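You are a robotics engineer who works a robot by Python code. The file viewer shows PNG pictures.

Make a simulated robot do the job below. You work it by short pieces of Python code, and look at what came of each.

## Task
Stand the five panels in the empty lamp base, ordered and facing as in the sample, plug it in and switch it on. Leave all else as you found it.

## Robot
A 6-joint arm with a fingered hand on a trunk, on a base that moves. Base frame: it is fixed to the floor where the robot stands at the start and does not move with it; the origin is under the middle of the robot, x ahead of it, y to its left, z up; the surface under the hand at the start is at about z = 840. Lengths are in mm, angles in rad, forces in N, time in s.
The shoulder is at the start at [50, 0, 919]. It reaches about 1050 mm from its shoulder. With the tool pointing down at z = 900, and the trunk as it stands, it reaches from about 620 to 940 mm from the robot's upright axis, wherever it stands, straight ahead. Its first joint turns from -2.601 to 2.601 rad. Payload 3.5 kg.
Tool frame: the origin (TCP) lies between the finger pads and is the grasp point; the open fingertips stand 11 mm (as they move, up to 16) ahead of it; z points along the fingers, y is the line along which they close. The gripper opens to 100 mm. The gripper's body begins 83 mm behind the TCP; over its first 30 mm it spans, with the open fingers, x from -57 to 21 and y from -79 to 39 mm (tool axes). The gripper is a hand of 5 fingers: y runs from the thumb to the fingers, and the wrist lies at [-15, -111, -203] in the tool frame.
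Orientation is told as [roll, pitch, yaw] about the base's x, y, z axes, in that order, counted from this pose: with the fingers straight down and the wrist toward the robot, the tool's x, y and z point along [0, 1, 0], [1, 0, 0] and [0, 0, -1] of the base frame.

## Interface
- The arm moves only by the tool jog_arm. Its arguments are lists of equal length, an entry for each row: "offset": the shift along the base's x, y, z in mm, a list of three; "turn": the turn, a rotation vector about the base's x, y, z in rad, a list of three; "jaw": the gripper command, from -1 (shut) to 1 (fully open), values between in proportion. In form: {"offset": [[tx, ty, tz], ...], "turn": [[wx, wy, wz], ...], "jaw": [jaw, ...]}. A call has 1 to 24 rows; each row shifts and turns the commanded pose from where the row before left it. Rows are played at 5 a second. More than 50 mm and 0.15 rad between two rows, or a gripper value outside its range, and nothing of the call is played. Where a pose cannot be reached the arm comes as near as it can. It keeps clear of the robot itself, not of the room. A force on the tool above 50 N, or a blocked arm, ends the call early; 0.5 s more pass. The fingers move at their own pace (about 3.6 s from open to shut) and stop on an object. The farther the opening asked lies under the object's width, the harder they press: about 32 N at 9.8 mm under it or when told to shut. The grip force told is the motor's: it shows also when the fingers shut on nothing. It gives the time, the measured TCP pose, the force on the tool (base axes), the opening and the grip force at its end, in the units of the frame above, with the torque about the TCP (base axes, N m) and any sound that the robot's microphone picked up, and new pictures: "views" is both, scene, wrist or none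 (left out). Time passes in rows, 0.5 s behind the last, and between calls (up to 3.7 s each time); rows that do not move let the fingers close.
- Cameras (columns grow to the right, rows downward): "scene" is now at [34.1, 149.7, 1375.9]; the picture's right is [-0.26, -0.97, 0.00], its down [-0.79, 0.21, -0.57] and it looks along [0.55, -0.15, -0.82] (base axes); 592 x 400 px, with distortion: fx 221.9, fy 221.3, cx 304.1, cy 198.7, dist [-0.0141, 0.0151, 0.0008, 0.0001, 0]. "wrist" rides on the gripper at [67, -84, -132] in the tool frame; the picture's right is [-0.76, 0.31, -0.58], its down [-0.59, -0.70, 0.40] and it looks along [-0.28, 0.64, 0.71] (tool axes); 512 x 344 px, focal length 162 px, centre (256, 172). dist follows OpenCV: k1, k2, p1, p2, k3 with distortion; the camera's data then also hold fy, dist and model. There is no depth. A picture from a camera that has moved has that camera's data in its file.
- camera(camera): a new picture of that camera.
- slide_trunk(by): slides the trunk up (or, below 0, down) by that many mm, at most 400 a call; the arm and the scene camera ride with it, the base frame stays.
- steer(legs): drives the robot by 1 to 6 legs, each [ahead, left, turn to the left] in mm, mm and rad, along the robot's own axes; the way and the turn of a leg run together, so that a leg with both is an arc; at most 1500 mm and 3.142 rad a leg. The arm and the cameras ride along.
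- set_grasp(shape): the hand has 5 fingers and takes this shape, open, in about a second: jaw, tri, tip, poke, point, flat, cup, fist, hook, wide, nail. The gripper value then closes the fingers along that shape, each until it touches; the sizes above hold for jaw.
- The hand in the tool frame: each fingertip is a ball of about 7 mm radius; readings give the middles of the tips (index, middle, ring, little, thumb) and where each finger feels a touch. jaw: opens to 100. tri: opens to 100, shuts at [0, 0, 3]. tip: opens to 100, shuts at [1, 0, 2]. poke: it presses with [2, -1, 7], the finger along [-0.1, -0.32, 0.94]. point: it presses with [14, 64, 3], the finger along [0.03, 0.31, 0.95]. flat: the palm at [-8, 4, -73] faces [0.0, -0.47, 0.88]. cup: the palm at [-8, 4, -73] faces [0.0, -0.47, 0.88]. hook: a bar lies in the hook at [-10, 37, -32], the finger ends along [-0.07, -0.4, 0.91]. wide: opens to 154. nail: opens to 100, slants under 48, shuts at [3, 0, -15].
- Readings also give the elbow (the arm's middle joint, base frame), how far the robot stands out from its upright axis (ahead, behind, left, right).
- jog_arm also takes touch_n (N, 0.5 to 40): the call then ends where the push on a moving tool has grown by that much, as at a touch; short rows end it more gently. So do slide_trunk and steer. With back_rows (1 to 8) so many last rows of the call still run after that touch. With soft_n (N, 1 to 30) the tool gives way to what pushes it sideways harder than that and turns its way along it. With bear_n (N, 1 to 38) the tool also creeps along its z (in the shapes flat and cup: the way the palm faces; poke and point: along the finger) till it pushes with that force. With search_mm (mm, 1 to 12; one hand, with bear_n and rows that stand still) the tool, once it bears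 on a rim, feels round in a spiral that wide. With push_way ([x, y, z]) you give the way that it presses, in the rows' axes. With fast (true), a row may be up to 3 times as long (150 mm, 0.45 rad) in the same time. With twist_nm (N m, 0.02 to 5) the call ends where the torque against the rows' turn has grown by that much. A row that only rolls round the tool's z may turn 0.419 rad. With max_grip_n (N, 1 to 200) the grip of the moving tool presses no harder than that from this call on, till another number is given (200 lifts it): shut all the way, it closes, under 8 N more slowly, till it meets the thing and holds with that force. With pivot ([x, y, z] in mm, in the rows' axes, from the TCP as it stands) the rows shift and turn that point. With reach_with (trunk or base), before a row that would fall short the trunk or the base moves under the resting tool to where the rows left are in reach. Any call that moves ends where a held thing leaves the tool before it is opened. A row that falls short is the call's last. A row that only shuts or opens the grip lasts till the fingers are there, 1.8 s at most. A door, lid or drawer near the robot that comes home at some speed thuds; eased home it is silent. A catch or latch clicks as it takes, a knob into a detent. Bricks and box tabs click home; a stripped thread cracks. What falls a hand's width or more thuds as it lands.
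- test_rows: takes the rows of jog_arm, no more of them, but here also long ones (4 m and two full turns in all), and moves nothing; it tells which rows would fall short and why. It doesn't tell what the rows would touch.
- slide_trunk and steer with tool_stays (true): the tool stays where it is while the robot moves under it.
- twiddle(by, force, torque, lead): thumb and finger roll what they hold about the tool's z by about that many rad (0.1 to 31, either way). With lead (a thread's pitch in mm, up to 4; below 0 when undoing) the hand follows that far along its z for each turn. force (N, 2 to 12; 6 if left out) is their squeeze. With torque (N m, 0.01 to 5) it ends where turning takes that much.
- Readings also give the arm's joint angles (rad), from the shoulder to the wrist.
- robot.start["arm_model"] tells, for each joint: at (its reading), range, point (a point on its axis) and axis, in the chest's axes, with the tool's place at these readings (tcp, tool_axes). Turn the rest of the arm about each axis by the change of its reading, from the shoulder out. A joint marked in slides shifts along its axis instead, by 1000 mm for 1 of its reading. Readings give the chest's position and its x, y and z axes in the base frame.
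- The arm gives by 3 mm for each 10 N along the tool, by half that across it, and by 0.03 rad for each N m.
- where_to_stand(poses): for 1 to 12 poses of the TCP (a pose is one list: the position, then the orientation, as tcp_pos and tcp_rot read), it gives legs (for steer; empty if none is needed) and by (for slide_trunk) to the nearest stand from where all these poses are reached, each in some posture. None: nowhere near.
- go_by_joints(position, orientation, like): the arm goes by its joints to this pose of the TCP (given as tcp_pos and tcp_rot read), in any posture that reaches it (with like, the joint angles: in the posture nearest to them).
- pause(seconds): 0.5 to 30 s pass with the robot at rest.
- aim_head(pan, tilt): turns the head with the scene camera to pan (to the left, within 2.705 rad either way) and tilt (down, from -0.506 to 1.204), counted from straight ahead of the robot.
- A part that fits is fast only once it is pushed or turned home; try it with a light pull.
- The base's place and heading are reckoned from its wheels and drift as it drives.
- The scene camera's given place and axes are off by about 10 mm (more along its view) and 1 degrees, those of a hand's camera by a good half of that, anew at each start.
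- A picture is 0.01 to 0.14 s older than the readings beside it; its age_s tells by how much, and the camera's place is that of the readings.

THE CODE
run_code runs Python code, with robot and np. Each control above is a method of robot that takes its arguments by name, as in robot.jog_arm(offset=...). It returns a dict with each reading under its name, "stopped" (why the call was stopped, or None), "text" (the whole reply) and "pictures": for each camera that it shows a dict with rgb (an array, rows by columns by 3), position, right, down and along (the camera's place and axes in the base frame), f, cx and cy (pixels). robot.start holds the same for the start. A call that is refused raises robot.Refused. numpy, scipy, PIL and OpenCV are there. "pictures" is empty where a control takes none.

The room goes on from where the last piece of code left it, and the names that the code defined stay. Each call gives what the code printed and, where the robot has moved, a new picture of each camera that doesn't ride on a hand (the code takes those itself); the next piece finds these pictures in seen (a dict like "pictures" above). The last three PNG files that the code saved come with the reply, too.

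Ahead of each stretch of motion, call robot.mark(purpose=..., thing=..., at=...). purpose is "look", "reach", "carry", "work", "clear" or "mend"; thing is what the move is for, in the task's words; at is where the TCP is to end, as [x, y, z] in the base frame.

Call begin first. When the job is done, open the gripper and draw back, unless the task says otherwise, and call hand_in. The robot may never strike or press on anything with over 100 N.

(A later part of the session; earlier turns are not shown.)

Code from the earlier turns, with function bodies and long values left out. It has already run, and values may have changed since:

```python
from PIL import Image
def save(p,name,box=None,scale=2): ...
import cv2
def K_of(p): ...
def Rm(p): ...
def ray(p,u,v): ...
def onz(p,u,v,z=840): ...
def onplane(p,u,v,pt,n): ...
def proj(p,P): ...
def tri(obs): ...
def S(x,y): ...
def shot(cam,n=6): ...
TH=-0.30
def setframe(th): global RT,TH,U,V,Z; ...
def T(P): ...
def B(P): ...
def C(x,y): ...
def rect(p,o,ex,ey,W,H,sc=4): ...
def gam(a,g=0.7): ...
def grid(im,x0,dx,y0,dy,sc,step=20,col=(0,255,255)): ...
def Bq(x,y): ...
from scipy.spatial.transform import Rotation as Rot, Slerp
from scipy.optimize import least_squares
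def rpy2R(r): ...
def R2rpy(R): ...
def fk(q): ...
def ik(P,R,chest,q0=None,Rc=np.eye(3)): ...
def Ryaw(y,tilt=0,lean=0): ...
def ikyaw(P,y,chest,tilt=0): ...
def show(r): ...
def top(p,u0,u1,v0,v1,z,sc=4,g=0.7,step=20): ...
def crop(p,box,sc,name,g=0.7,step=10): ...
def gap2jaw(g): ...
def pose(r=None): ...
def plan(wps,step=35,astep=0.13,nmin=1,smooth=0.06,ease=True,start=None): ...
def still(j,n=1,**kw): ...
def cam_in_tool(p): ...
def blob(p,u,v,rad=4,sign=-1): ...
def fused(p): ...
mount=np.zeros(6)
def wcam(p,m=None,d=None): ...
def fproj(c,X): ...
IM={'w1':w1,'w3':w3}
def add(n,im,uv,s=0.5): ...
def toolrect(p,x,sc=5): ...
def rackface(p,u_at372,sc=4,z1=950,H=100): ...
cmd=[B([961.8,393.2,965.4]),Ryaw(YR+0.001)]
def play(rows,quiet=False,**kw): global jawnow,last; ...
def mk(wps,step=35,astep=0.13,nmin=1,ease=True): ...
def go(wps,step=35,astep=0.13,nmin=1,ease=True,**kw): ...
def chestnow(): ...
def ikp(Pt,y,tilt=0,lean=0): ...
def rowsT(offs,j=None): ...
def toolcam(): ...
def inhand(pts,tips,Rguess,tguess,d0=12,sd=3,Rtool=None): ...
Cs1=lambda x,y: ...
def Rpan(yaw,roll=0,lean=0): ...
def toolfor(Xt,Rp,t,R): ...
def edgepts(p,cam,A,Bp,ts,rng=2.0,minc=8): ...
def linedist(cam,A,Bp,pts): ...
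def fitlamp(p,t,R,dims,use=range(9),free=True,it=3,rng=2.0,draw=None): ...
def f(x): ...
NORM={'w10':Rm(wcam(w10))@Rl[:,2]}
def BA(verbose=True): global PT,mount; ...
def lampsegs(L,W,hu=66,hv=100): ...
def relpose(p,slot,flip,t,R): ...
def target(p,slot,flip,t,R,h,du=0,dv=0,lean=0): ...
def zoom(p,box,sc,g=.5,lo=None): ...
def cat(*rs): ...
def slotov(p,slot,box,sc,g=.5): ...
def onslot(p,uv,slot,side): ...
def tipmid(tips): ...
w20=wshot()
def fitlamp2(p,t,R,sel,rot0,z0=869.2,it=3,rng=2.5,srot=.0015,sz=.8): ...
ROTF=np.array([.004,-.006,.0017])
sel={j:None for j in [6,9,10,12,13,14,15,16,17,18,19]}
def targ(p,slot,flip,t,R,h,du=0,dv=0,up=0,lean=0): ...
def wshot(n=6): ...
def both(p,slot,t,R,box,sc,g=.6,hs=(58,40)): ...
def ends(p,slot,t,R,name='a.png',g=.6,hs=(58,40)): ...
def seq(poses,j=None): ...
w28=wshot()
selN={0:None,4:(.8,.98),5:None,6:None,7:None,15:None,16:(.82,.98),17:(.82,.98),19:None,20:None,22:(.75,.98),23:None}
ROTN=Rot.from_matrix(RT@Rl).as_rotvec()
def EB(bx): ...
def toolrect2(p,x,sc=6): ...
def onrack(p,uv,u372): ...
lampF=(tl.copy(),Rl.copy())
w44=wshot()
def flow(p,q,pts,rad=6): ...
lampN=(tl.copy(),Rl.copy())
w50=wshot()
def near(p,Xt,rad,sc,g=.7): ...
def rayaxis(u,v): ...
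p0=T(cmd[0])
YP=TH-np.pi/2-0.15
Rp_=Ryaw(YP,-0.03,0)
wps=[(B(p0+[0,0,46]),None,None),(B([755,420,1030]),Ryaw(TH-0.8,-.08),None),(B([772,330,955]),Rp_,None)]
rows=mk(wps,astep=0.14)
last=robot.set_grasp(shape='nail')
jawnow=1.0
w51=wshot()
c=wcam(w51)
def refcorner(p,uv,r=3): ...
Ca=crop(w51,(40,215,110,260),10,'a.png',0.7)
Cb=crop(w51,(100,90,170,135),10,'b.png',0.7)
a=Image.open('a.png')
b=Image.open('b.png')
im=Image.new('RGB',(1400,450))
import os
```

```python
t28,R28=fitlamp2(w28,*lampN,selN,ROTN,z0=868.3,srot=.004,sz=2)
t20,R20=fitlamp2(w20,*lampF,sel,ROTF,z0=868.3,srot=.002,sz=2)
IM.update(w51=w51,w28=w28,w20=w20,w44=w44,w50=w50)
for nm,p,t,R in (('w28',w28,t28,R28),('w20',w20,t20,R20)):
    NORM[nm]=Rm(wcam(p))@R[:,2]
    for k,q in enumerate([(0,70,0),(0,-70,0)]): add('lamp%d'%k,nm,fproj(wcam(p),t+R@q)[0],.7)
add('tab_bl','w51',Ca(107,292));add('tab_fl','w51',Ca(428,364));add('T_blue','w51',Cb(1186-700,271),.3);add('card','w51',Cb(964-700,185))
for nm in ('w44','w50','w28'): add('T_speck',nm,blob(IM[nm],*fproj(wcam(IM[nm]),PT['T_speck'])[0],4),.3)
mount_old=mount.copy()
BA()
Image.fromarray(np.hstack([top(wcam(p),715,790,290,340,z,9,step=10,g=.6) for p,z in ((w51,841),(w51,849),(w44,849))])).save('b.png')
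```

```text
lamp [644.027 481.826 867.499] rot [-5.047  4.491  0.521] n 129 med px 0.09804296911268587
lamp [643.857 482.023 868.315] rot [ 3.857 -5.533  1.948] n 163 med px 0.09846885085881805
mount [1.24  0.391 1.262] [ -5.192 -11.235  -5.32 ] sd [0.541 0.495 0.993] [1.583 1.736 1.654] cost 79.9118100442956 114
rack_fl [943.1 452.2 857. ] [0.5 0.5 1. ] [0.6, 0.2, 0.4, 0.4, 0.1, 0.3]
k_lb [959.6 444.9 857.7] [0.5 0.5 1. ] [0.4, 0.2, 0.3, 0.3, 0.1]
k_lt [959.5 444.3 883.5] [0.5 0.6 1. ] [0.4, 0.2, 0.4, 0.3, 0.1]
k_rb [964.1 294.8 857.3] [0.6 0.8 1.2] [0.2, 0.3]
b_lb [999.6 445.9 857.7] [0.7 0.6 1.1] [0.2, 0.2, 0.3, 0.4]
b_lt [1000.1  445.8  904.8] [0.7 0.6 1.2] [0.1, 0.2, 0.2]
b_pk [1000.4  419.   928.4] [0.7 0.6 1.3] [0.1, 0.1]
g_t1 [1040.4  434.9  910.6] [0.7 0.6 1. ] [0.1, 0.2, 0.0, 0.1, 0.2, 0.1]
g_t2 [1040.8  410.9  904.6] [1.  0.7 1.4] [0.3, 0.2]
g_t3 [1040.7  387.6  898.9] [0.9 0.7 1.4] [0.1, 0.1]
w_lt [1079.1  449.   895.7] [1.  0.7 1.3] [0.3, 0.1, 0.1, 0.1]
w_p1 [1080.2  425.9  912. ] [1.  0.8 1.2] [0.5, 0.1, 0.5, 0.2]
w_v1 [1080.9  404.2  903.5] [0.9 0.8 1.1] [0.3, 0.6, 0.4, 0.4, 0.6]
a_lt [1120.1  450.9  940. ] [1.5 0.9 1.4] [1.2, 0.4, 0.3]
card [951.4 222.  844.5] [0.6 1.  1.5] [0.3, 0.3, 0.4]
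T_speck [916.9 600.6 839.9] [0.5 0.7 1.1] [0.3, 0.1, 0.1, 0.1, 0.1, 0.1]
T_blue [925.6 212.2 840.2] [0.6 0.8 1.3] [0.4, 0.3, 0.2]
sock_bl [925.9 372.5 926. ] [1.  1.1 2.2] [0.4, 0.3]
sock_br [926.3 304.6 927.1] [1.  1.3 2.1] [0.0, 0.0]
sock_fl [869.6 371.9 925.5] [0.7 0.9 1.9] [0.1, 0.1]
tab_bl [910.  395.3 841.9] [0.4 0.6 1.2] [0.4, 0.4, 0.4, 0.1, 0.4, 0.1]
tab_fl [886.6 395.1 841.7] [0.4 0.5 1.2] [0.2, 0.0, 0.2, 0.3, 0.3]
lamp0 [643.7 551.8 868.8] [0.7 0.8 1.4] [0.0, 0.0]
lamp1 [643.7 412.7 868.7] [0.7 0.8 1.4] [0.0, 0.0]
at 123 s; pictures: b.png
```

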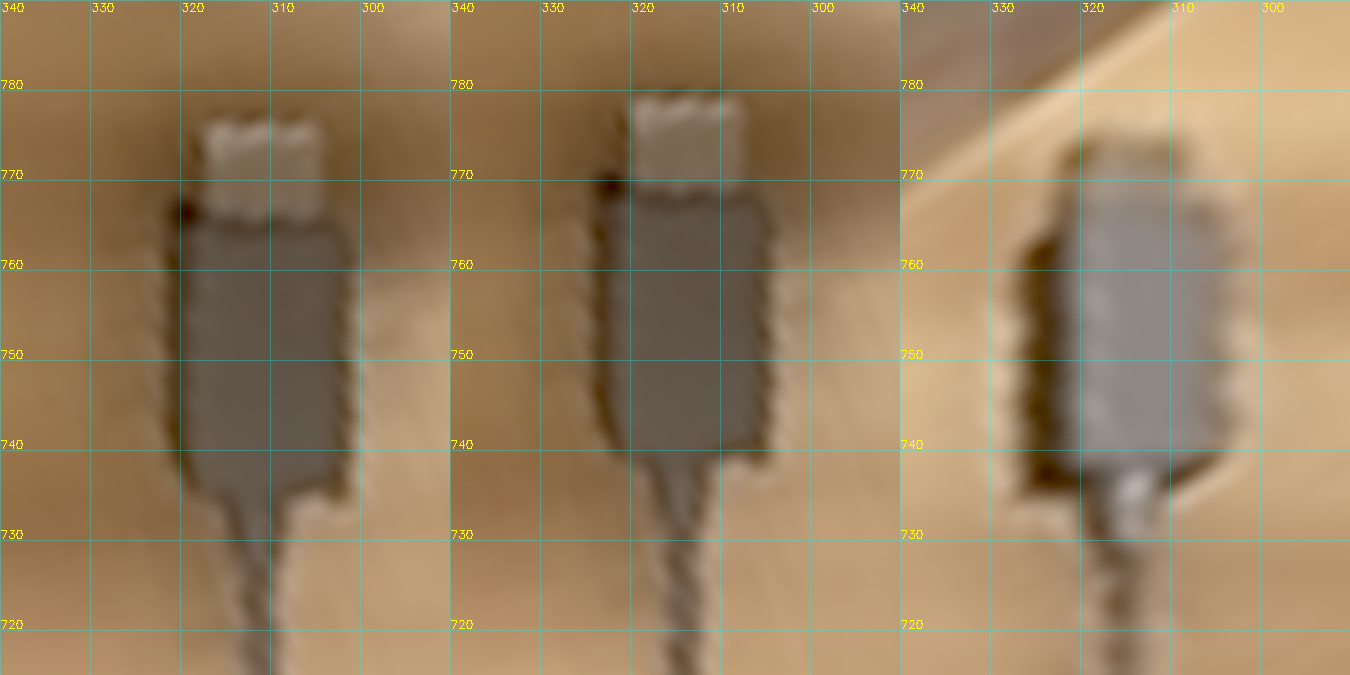

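```python
cmd[0]=cmd[0]+B([0.3,-1.2,-0.3])
go([(B([752,318,895]),None,gap2jaw(50)),(B([745,313.5,862]),None,gap2jaw(30))],step=14)
w52=wshot();c=wcam(w52)
print(T(c['P']+np.array(last['fingertips'])@c['R'].T))
save(dict(rgb=gam(w52['rgb'])),'c.png',None,2.5)
s52=shot('scene');Image.fromarray(zoom(s52,(225,140,325,240),9,.7)).save('a.png')
```

```text
{'stopped': None, 'time_s': 126.1, 'tcp_pos': [804.9, 80.2, 862.9], 'tcp_rot': [-0.029, -0.008, -2.024], 'wrist_force': [0.9, -0.2, -0.5], 'wrist_torque': [0.0, 0.01, -0.01], 'finger_gap': 30.1, 'finger_force': 0.0, 'joint angles': [-0.209, 1.353, 0.0, 0.129, -0.431, -1.847, 2.36], 'chest position': [239.6, -29.9, 1198.0], 'robot x, y, heading': [239.8, -30.2, 0.141]}
T [745.25  314.482 862.9  ]
joints allow a turn about the tool's z of [0.524, -1.222]
cmd [745.  313.5 862. ] meas-cmd [0.25  0.982 0.9  ] [-0.008  0.003 -0.003] tips [[3.6, 20.6, -15.4], [-9.7, -12.7, -33.2], [-23.7, -16.2, -42.1], [-32.9, -16.3, -48.7], [1.3, -21.6, -15.9]]
[[746.538 293.587 877.967]
 [739.05  328.595 895.883]
 [726.031 334.233 905.165]
 [717.16  335.767 912.033]
 [750.752 335.641 878.193]]
at 126 s; pictures: scene, c.png, a.png
```

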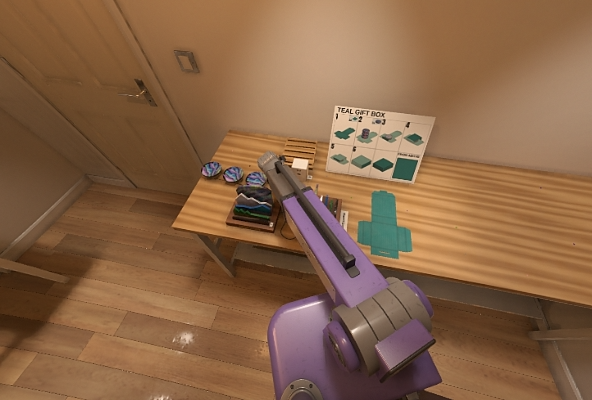

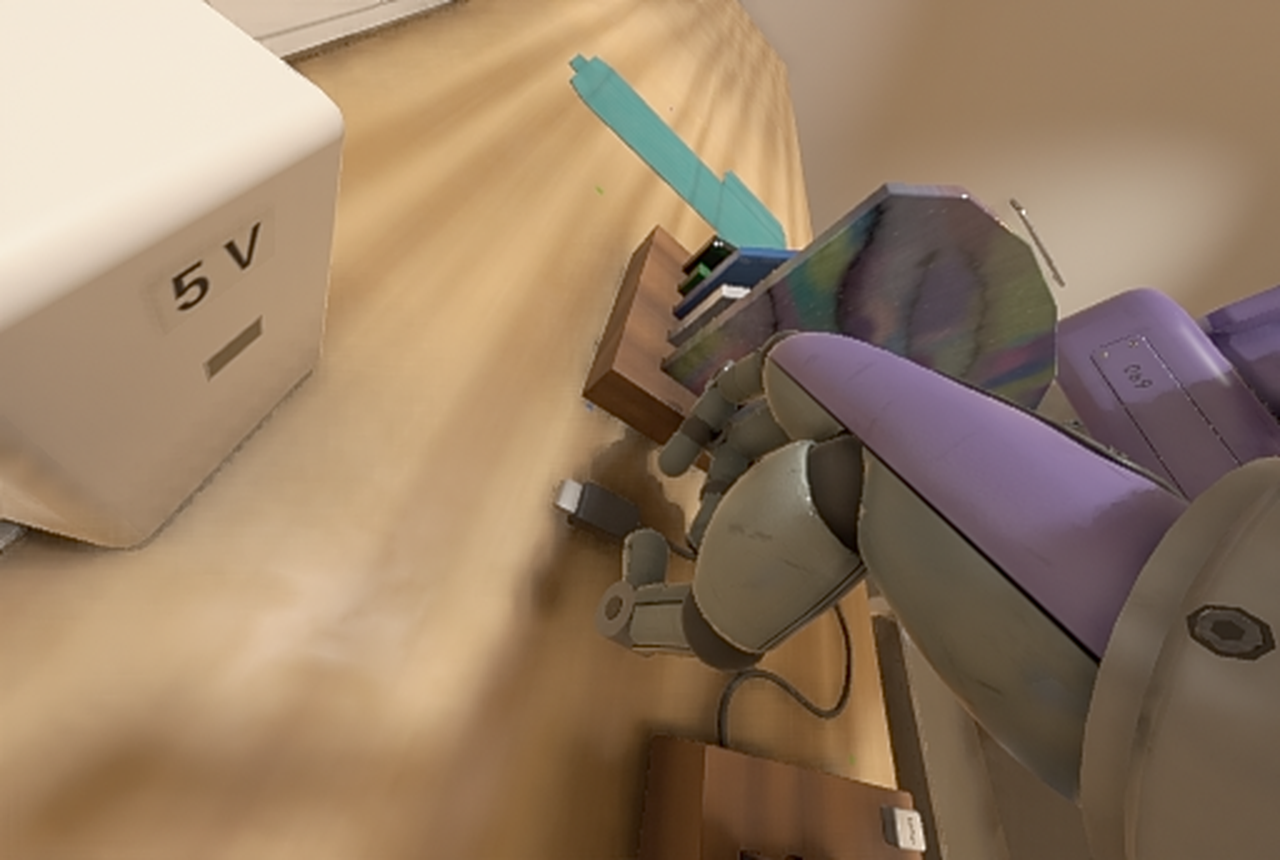

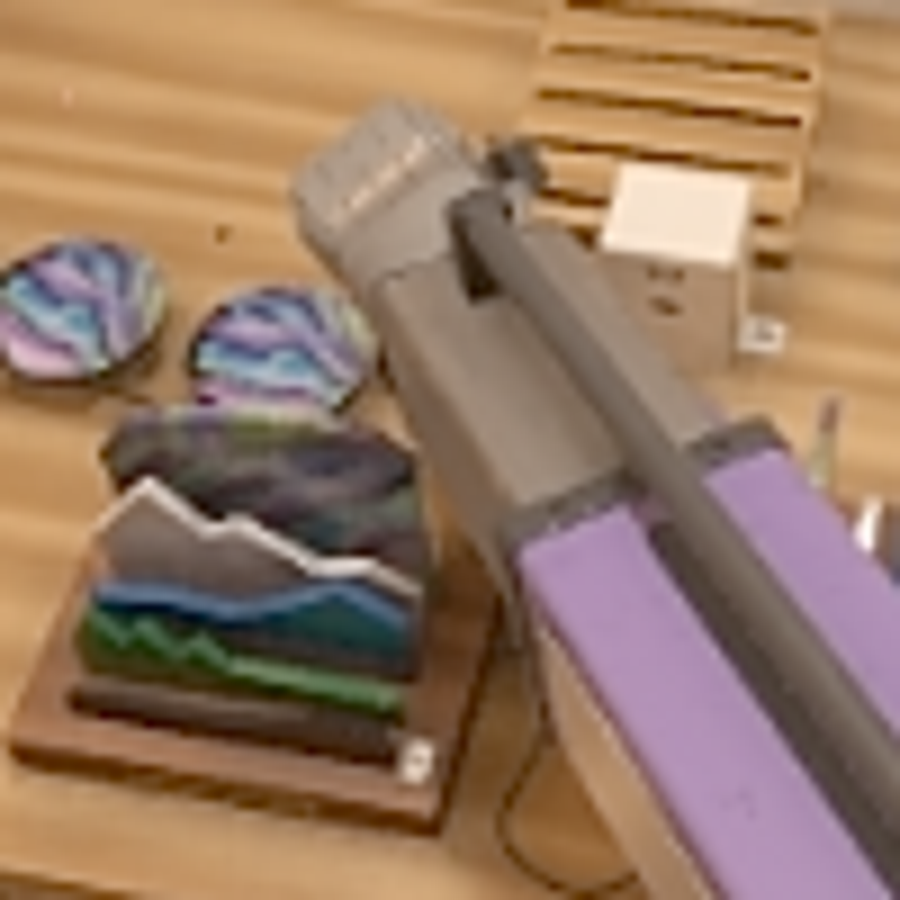

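```python
Cw52=crop(w52,(40,70,150,225),7,'a.png',0.8)
Image.fromarray(np.hstack([top(wcam(p),715,790,290,340,z,9,step=10,g=.5) for p,z in ((w52,840),(w52,847),(w52,849))])).save('b.png')
Cz=crop(w52,(215,160,295,270),9,'c.png',0.55)
print(((fproj(toolcam(),np.array(last['fingertips']))+.5-[215,160])*9).round())
```

```text
[[486. 211.]
 [623. 487.]
 [794. 577.]
 [921. 615.]
 [399. 549.]]
at 126 s; pictures: a.png, b.png, c.png
```

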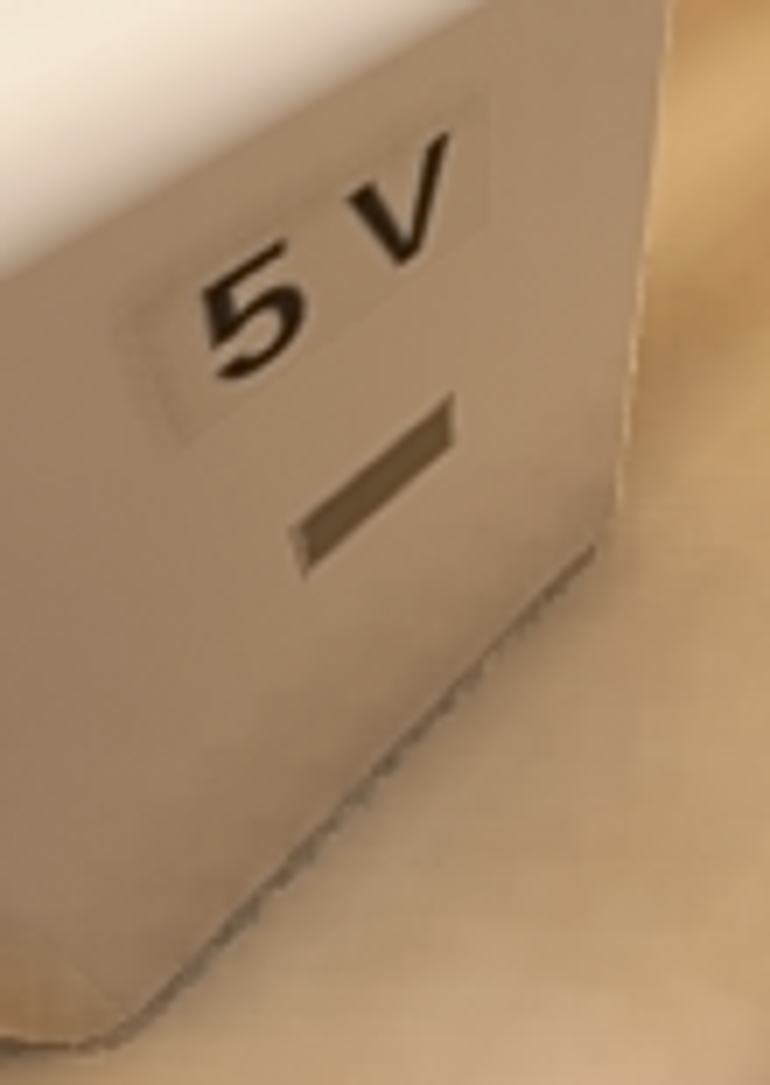

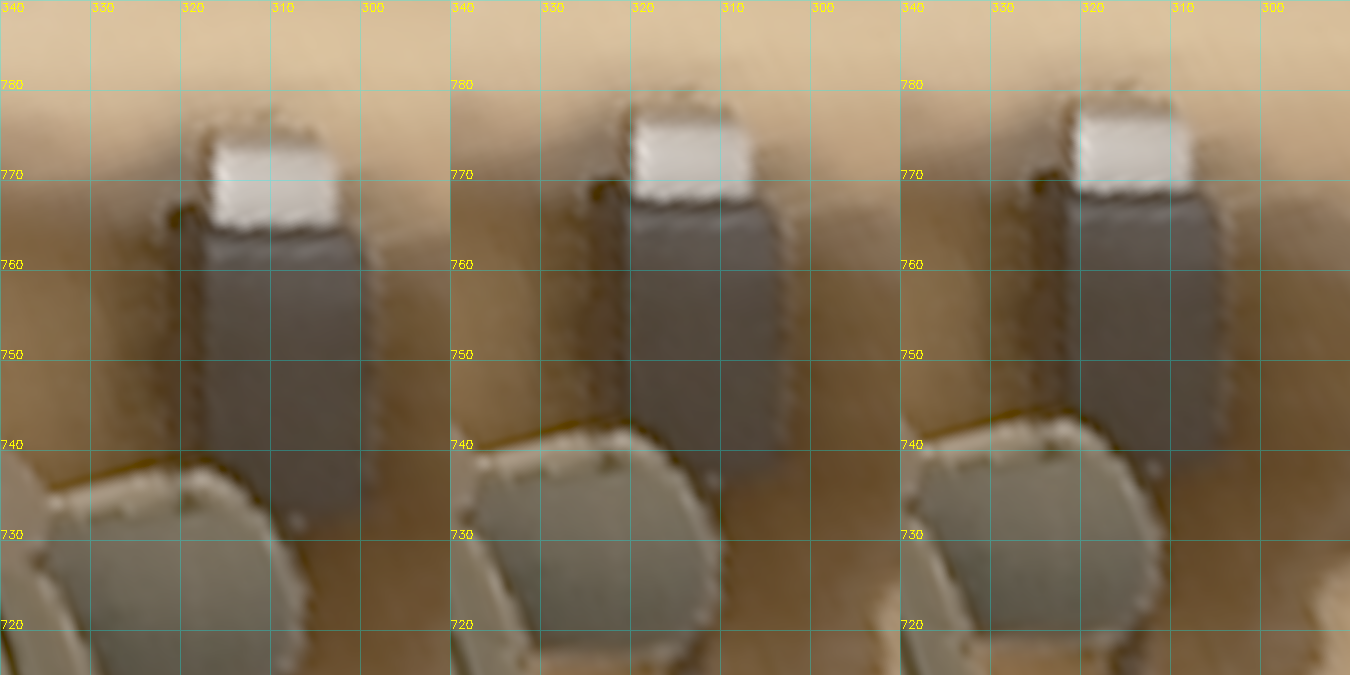

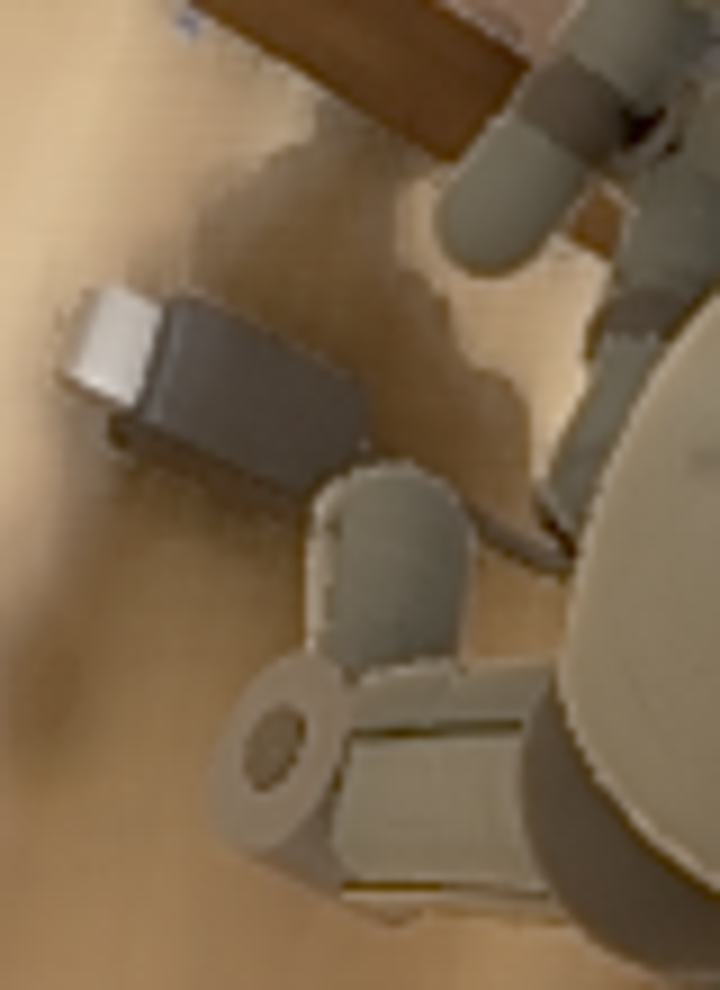

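```python
play(rowsT([(-0.8,-0.9,-8),(-0.7,-0.8,-9),(0,0,-7),(0,0,-4),(0,0,-3),(0,0,-2.5)]),touch_n=3)
w53=wshot();c=wcam(w53)
print(T(c['P']+np.array(last['fingertips'])@c['R'].T))
Cz=crop(w53,(215,160,295,270),9,'c.png',0.55)
Cw53=crop(w53,(0,0,150,200),5,'a.png',0.8)
```

```text
{'stopped': "stopped in row 5: the force on the tool changed by as much as was asked; the commanded pose now lies on the row's line, as far along as the tool got", 'time_s': 127.9, 'tcp_pos': [801.6, 77.9, 838.3], 'tcp_rot': [-0.029, -0.009, -2.024], 'wrist_force': [0.7, 0.1, -0.2], 'wrist_torque': [0.01, -0.01, 0.0], 'finger_gap': 29.4, 'finger_force': 0.1, 'joint angles': [-0.209, 1.312, 0.0, 0.131, -0.428, -1.812, 2.374], 'chest position': [239.6, -29.9, 1198.0], 'robot x, y, heading': [239.8, -30.2, 0.141]}
T [742.777 311.31  838.3  ]
joints allow a turn about the tool's z of [0.698, -1.222]
stopped in row 5 the force on the tool changed by as much as was asked; the commanded pose now lies on the row's line, as far along as the tool got
cmd [742.777 311.31  838.3  ] meas-cmd [0. 0. 0.] [0. 0. 0.] tips [[2.1, 21.8, -14.5], [-8.5, -11.8, -31.8], [-24.1, -17.1, -40.6], [-32.7, -14.3, -47.4], [1.4, -23.2, -14.3]]
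[[742.681 288.992 852.593]
 [737.87  323.872 869.938]
 [723.543 331.518 879.166]
 [714.834 330.085 886.247]
 [748.839 333.571 852.054]]
at 128 s; pictures: scene, c.png, a.png
```

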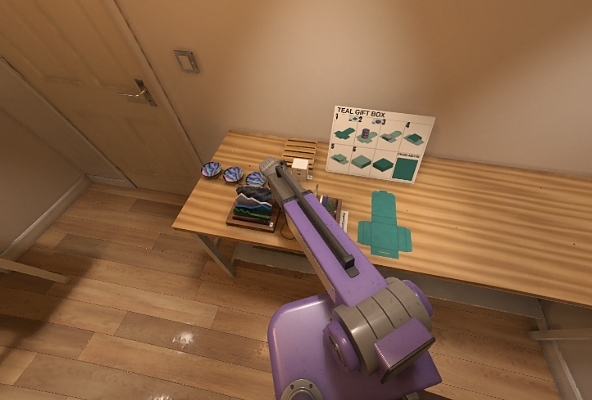

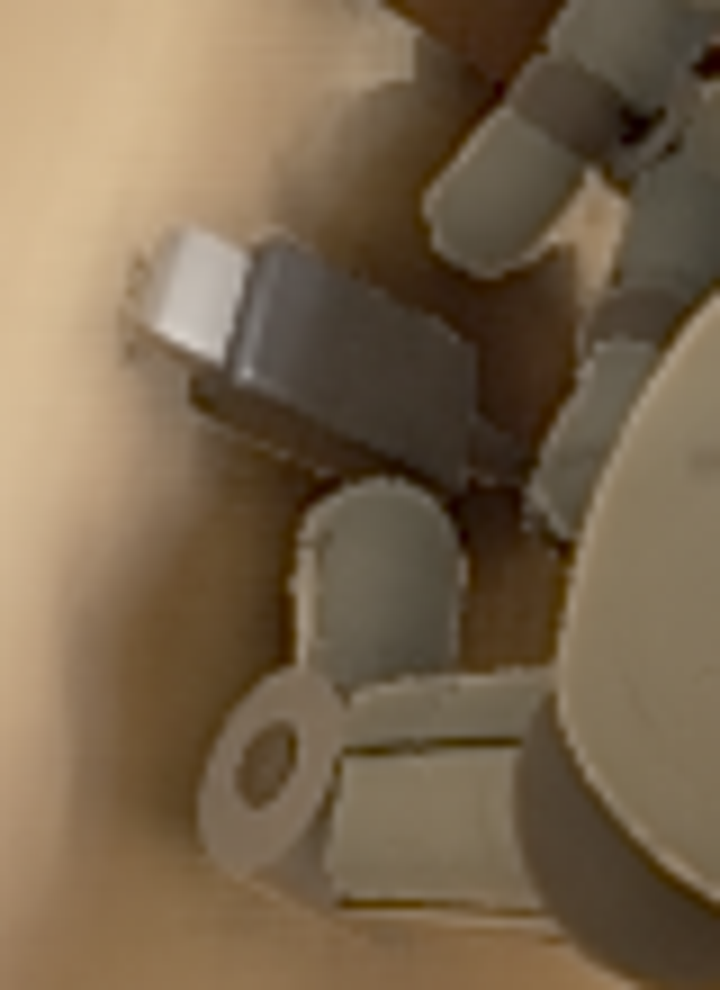

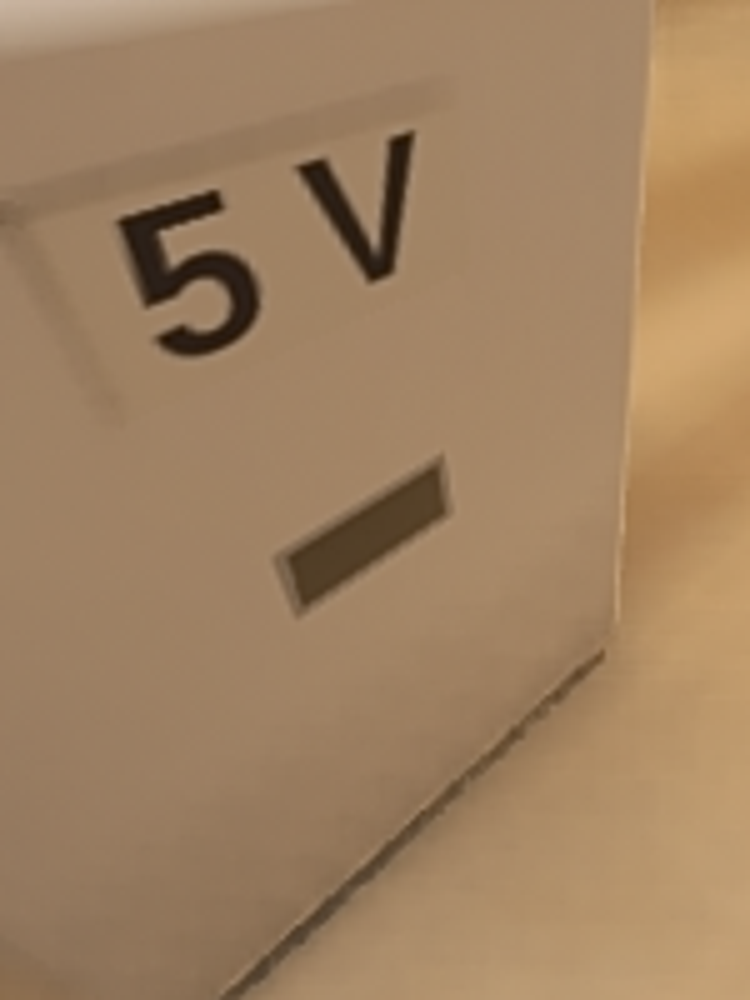

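```python
for q in [(275,237),(232,380),(478,347),(465,492)]: print(T(onz(c,*Cz(*q),849)))
for q in [(186,224),(140,318)]: print(T(onz(c,*Cz(*q),846.8)))
for a,b in [((454,392),(445,452)),((456,443),(453,514)),((305,581),(298,621)),((288,532),(273,554))]:
    X,e=tri([(wcam(w52),*Cw52(*a)),(wcam(w53),*Cw53(*b))]);print('hole',T(X),e)
print('foot',[T(onz(wcam(w52),*Cw52(*q),840.2)) for q in [(590,545),(140,1015)]],[T(onz(wcam(w53),*Cw53(*q),840.2)) for q in [(600,648),(230,985)]])
still(jawnow,4,bear_n=3)
```

```text
[767.576 304.356 849.   ]
[768.212 321.42  849.   ]
[739.215 303.902 849.   ]
[738.062 320.856 849.   ]
[776.696 306.808 846.8  ]
[778.434 318.744 846.8  ]
hole [867.772 332.861 895.724] [0.04961958607273283, 0.0679528863385351]
hole [868.362 332.171 887.714] [0.07867945016164679, 0.1049243968053706]
hole [867.659 347.419 888.722] [0.03792642403036169, 0.05292548001651982]
hole [866.866 348.285 897.56 ] [0.4842741504802919, 0.7024747913920498]
foot [array([869.969, 310.581, 840.2  ]), array([869.921, 369.374, 840.2  ])] [array([870.631, 308.481, 840.2  ]), array([870.76 , 363.044, 840.2  ])]
{'stopped': None, 'time_s': 128.9, 'tcp_pos': [802.0, 78.2, 838.0], 'tcp_rot': [-0.028, -0.012, -2.027], 'wrist_force': [0.6, 2.0, 1.9], 'wrist_torque': [-0.18, 0.04, -0.06], 'finger_gap': 29.5, 'finger_force': 0.1, 'joint angles': [-0.211, 1.311, 0.0, 0.133, -0.429, -1.812, 2.379], 'chest position': [239.4, -29.7, 1198.1], 'robot x, y, heading': [239.7, -30.2, 0.141]}
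T [743.07  311.715 838.   ]
mean force [-0.09, 1.07, 1.72]
touch [[2.3, 47.6, -31.1], None, None, None, None]
joints allow a turn about the tool's z of [0.698, -1.222]
cmd [743.07  311.715 838.   ] meas-cmd [0. 0. 0.] [0. 0. 0.] tips [[2.1, 21.8, -14.5], [-8.5, -11.8, -31.8], [-24.1, -17.1, -40.6], [-32.7, -14.3, -47.4], [1.4, -23.2, -14.3]]
at 129 s; pictures: scene
```

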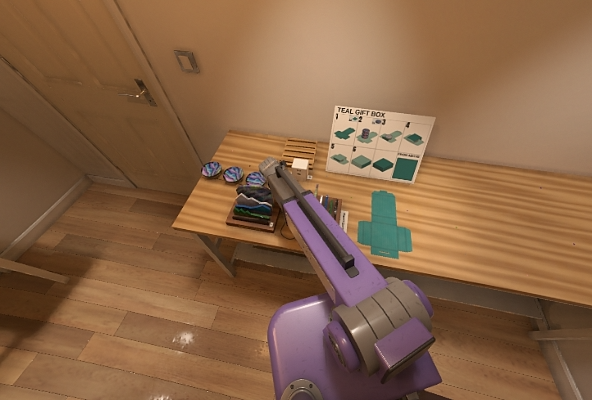

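```python
robot.mark(purpose='mend',thing='plug',at=list(B([744,315,833])))
play(rowsT([(0.5,2.5,0.3),(0.3,1.2,0),(0,0,-1.5),(0,0,-1.5),(0,0,-1.2)],gap2jaw(25.5)),touch_n=3)
w54=wshot();c=wcam(w54)
print(T(c['P']+np.array(last['fingertips'])@c['R'].T))
Cz=crop(w54,(215,140,295,270),8,'c.png',0.55)
```

```text
{'stopped': "stopped in row 5: the force on the tool changed by as much as was asked; the commanded pose now lies on the row's line, as far along as the tool got", 'time_s': 130.8, 'tcp_pos': [804.2, 81.1, 834.4], 'tcp_rot': [-0.026, -0.008, -2.025], 'wrist_force': [0.8, 0.6, 1.9], 'wrist_torque': [-0.01, 0.01, 0.01], 'finger_gap': 25.9, 'finger_force': 0.1, 'joint angles': [-0.213, 1.307, 0.0, 0.136, -0.424, -1.808, 2.381], 'chest position': [239.5, -29.9, 1198.0], 'robot x, y, heading': [239.8, -30.2, 0.141]}
T [744.315 315.135 834.4  ]
touch [[5.8, 19.7, -4.9], None, None, None, None]
joints allow a turn about the tool's z of [0.698, -1.222]
stopped in row 5 the force on the tool changed by as much as was asked; the commanded pose now lies on the row's line, as far along as the tool got
cmd [744.315 315.135 834.4  ] meas-cmd [0. 0. 0.] [0. 0. 0.] tips [[2.0, 20.2, -13.8], [-8.3, -11.3, -33.5], [-23.0, -16.0, -40.3], [-33.2, -15.5, -48.7], [2.9, -20.2, -14.2]]
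[[743.522 294.322 847.86 ]
 [738.711 327.099 867.583]
 [725.097 334.017 874.74 ]
 [715.179 335.115 883.416]
 [750.597 334.11  847.919]]
at 131 s; pictures: scene, c.png
```

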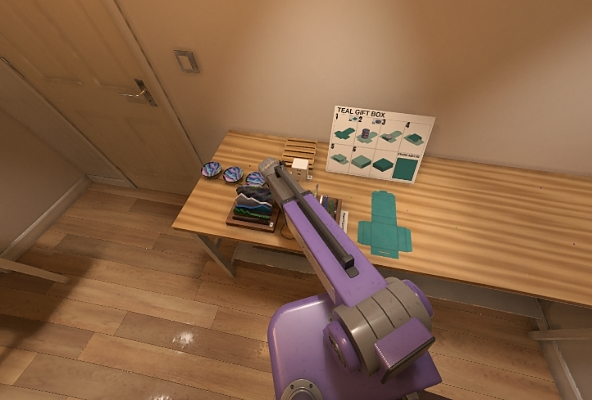

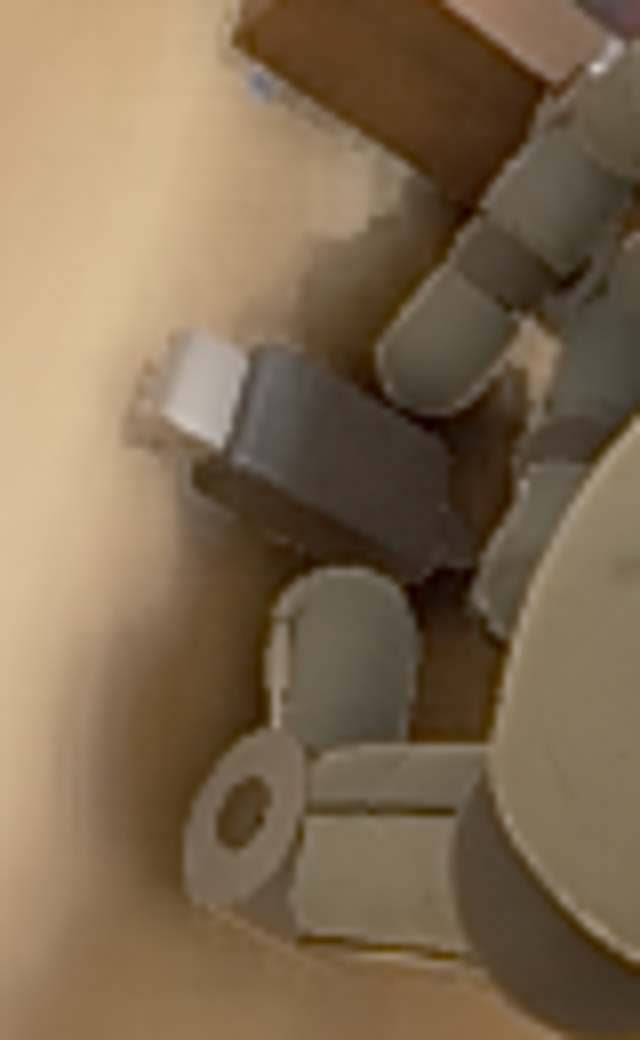

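```python
robot.mark(purpose='reach',thing='plug',at=list(cmd[0]))
still(-1,2,bear_n=3,max_grip_n=5)
w55=wshot();c=wcam(w55)
print(T(c['P']+np.array(last['fingertips'])@c['R'].T))
Cz=crop(w55,(215,160,295,250),11,'c.png',0.55)
```

```text
{'stopped': None, 'time_s': 132.7, 'tcp_pos': [804.8, 80.8, 832.7], 'tcp_rot': [-0.026, -0.006, -2.025], 'wrist_force': [0.1, 0.9, 2.8], 'wrist_torque': [-0.03, 0.0, -0.01], 'finger_gap': 13.8, 'finger_force': 5.1, 'joint angles': [-0.213, 1.306, 0.0, 0.136, -0.424, -1.805, 2.382], 'chest position': [239.3, -29.9, 1198.0], 'robot x, y, heading': [239.8, -30.2, 0.141]}
T [744.977 315.026 832.7  ]
mean force [0.27, 0.12, 3.82]
touch [[4.2, 9.5, -13.7], None, None, None, [3.6, -8.4, -14.1]]
joints allow a turn about the tool's z of [0.698, -1.222]
cmd [744.977 315.026 832.7  ] meas-cmd [0. 0. 0.] [0. 0. 0.] tips [[2.6, 13.5, -15.4], [-7.9, -16.0, -44.7], [-22.9, -18.8, -50.9], [-32.0, -17.0, -59.0], [2.7, -15.9, -15.1]]
[[745.061 301.293 848.194]
 [740.046 332.15  877.548]
 [725.835 337.239 884.139]
 [716.8   336.883 892.5  ]
 [749.659 330.328 847.669]]
at 133 s; pictures: scene, c.png
```

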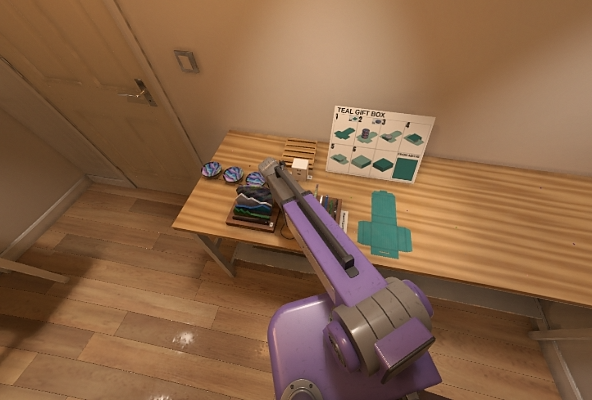

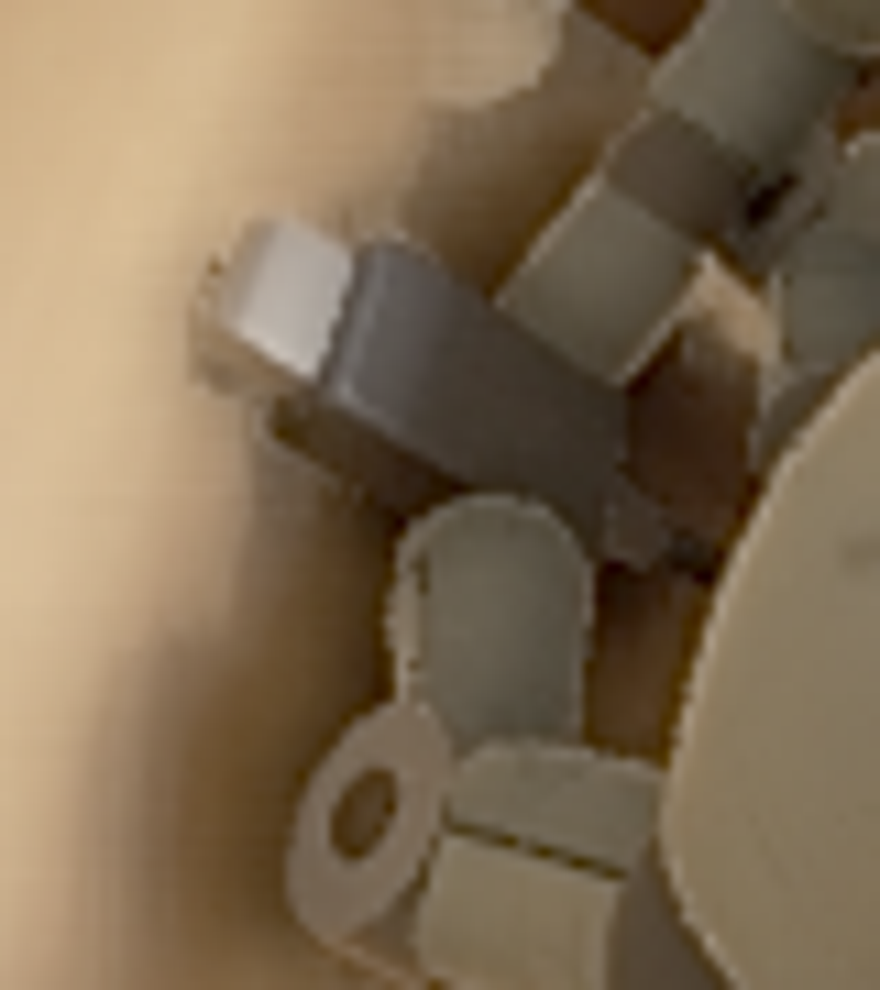

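```python
robot.mark(purpose='carry',thing='plug',at=list(B([830,340,880])))
play(rowsT([(0,0,5),(0,0,8),(1,0,8),(3,1,8)]),max_grip_n=10)
w56=wshot();c=wcam(w56)
print(T(c['P']+np.array(last['fingertips'])@c['R'].T))
Cz=crop(w56,(215,160,295,250),11,'c.png',0.55)
```

```text
{'stopped': None, 'time_s': 133.8, 'tcp_pos': [807.8, 83.6, 859.4], 'tcp_rot': [-0.026, -0.006, -2.025], 'wrist_force': [-0.9, 1.3, -1.1], 'wrist_torque': [0.03, -0.02, -0.01], 'finger_gap': 12.2, 'finger_force': 10.6, 'joint angles': [-0.213, 1.349, 0.0, 0.133, -0.428, -1.845, 2.363], 'chest position': [239.6, -29.9, 1198.0], 'robot x, y, heading': [239.7, -30.2, 0.141]}
T [747.015 318.587 859.4  ]
touch [[4.0, 9.0, -15.8], None, None, None, [4.1, -9.4, -14.4]]
joints allow a turn about the tool's z of [0.524, -1.222]
cmd [748.977 316.026 861.7  ] meas-cmd [-1.961  2.562 -2.3  ] [0. 0. 0.] tips [[4.3, 12.6, -13.8], [-7.6, -15.8, -48.8], [-22.6, -18.7, -53.5], [-31.8, -16.9, -61.4], [2.7, -15.9, -15.1]]
[[749.887 304.444 872.781]
 [743.484 334.41  907.912]
 [729.246 339.591 913.006]
 [720.106 339.243 921.169]
 [752.72  332.854 873.941]]
at 134 s; pictures: scene, c.png
```

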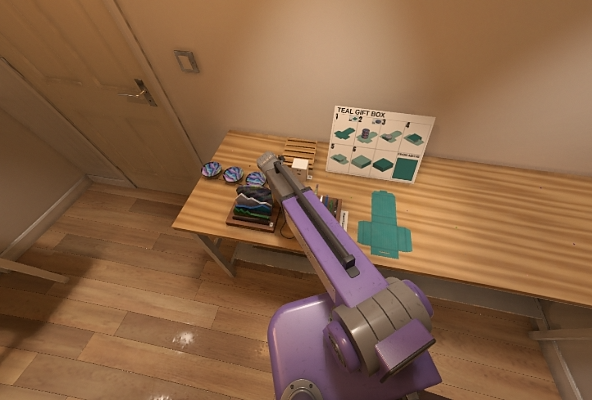

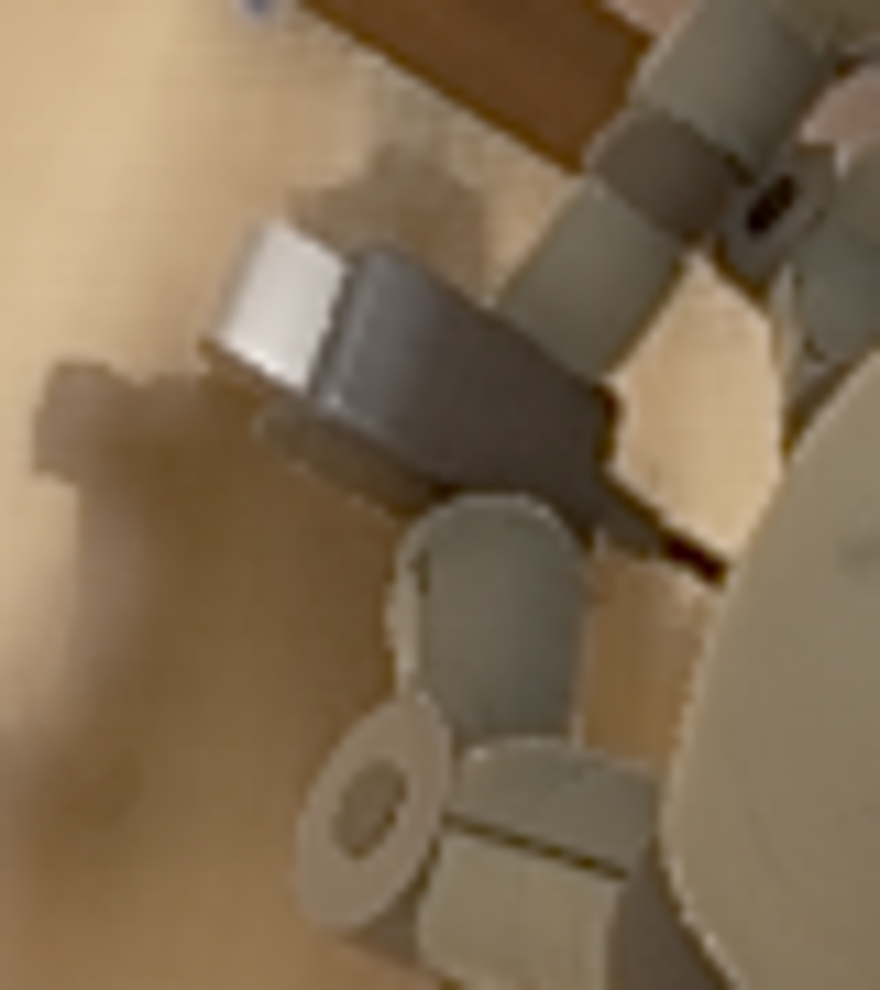

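```python
c=wcam(w55)
q55=dict(mr=(268,213),ml=(219,323),br=(388,236),bl=(330,392),rr=(630,392))
zq=dict(mr=846.8,ml=846.8,br=849,bl=849,rr=849)
X55={k:onz(c,*Cz(*q),zq[k]) for k,q in q55.items()}
for k in X55: print(k,T(X55[k]))
dirr=X55['br']-X55['rr'];yawp=np.arctan2(dirr[1],dirr[0]);print('yaw',yawp-TH)
tipW=(X55['mr']+X55['ml'])/2;tipW[2]=844.5
tp0=c['R'].T@(tipW-c['P']);Rp0=c['R'].T@Rpan(yawp)
Xt={k:c['R'].T@(X-c['P']) for k,X in X55.items()}
piv=np.array([3.5,0,-14.])
def plugfit(obs):
    tc=toolcam()
    def f(x):
        R=Rot.from_rotvec(x[3:]).as_matrix()
        return np.concatenate([(fproj(tc,piv+x[:3]+R@(Xt[k]-piv))[0]-uv)/.4 for k,uv in obs.items()]+[x[:3]/.8,x[3:]/[.05,.1,.1]])
    r=least_squares(f,np.zeros(6));x=r.x;R=Rot.from_rotvec(x[3:]).as_matrix();print('plug change',x,'res',r.fun.round(1),'sd',np.sqrt(np.diag(np.linalg.inv(r.jac.T@r.jac))))
    return piv+x[:3]+R@(tp0-piv),R@Rp0
tp,Rpl=plugfit({k:Cz(*q) for k,q in dict(mr=(260,219),ml=(207,332),br=(379,240),bl=(318,398),rr=(620,389)).items()})
print(tp0,tp)
HOLE=np.array([868.3,339.3,891])
P,R=toolfor(HOLE+[-50,0,0],Rpan(TH),tp,Rpl);print(T(P),R2rpy(R))
P2,_=toolfor(HOLE+[10,0,0],Rpan(TH),tp,Rpl)
ch,Rc=chestnow();print(ik(P2,R,ch,last['joint angles'],Rc))
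go([(P,R,None)],step=12,max_grip_n=14)
w57=wshot()
Cz=crop(w57,(215,160,295,250),11,'c.png',0.55)
save(dict(rgb=gam(w57['rgb'],.8)),'b.png',None,2.5)
```

```text
mr [777.603 307.149 846.8  ]
ml [778.968 318.639 846.8  ]
br [767.314 304.633 849.   ]
bl [769.088 320.795 849.   ]
rr [739.185 306.139 849.   ]
yaw -0.053521725514872553
plug change [ 0.446 -0.178  0.531 -0.019  0.001 -0.018] res [-0.7 -0.1  0.3 -0.2 -0.2 -0.2  0.5  0.2  0.5  0.3  0.6 -0.2  0.7 -0.4
  0.  -0.2] sd [0.343 0.488 0.604 0.03  0.025 0.014]
[ 33.739  -3.086 -12.689] [ 34.125  -3.795 -12.115]
[783.654 339.757 879.815] [-0.028  0.011 -1.99 ]
[-0.153  1.406  0.     0.214 -0.464 -1.844  2.254]
{'stopped': None, 'time_s': 135.5, 'tcp_pos': [849.4, 92.0, 878.4], 'tcp_rot': [-0.035, 0.014, -1.99], 'wrist_force': [0.2, -0.3, -0.8], 'wrist_torque': [0.02, 0.01, 0.0], 'finger_gap': 11.4, 'finger_force': 13.4, 'joint angles': [-0.202, 1.395, 0.0, 0.164, -0.436, -1.854, 2.3], 'chest position': [239.7, -29.9, 1198.0], 'robot x, y, heading': [239.8, -30.2, 0.141]}
T [784.275 338.906 878.4  ]
touch [[4.5, 8.7, -14.0], None, None, None, [4.8, -9.5, -12.7]]
joints allow a turn about the tool's z of [0.349, -1.745]
cmd [783.654 339.757 879.815] meas-cmd [ 0.621 -0.852 -1.415] [0.005 0.005 0.   ] tips [[4.3, 12.6, -13.8], [-7.6, -15.8, -48.8], [-23.5, -18.9, -54.6], [-31.8, -16.9, -61.4], [2.7, -15.9, -15.1]]
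at 135 s; pictures: scene, c.png, b.png
```

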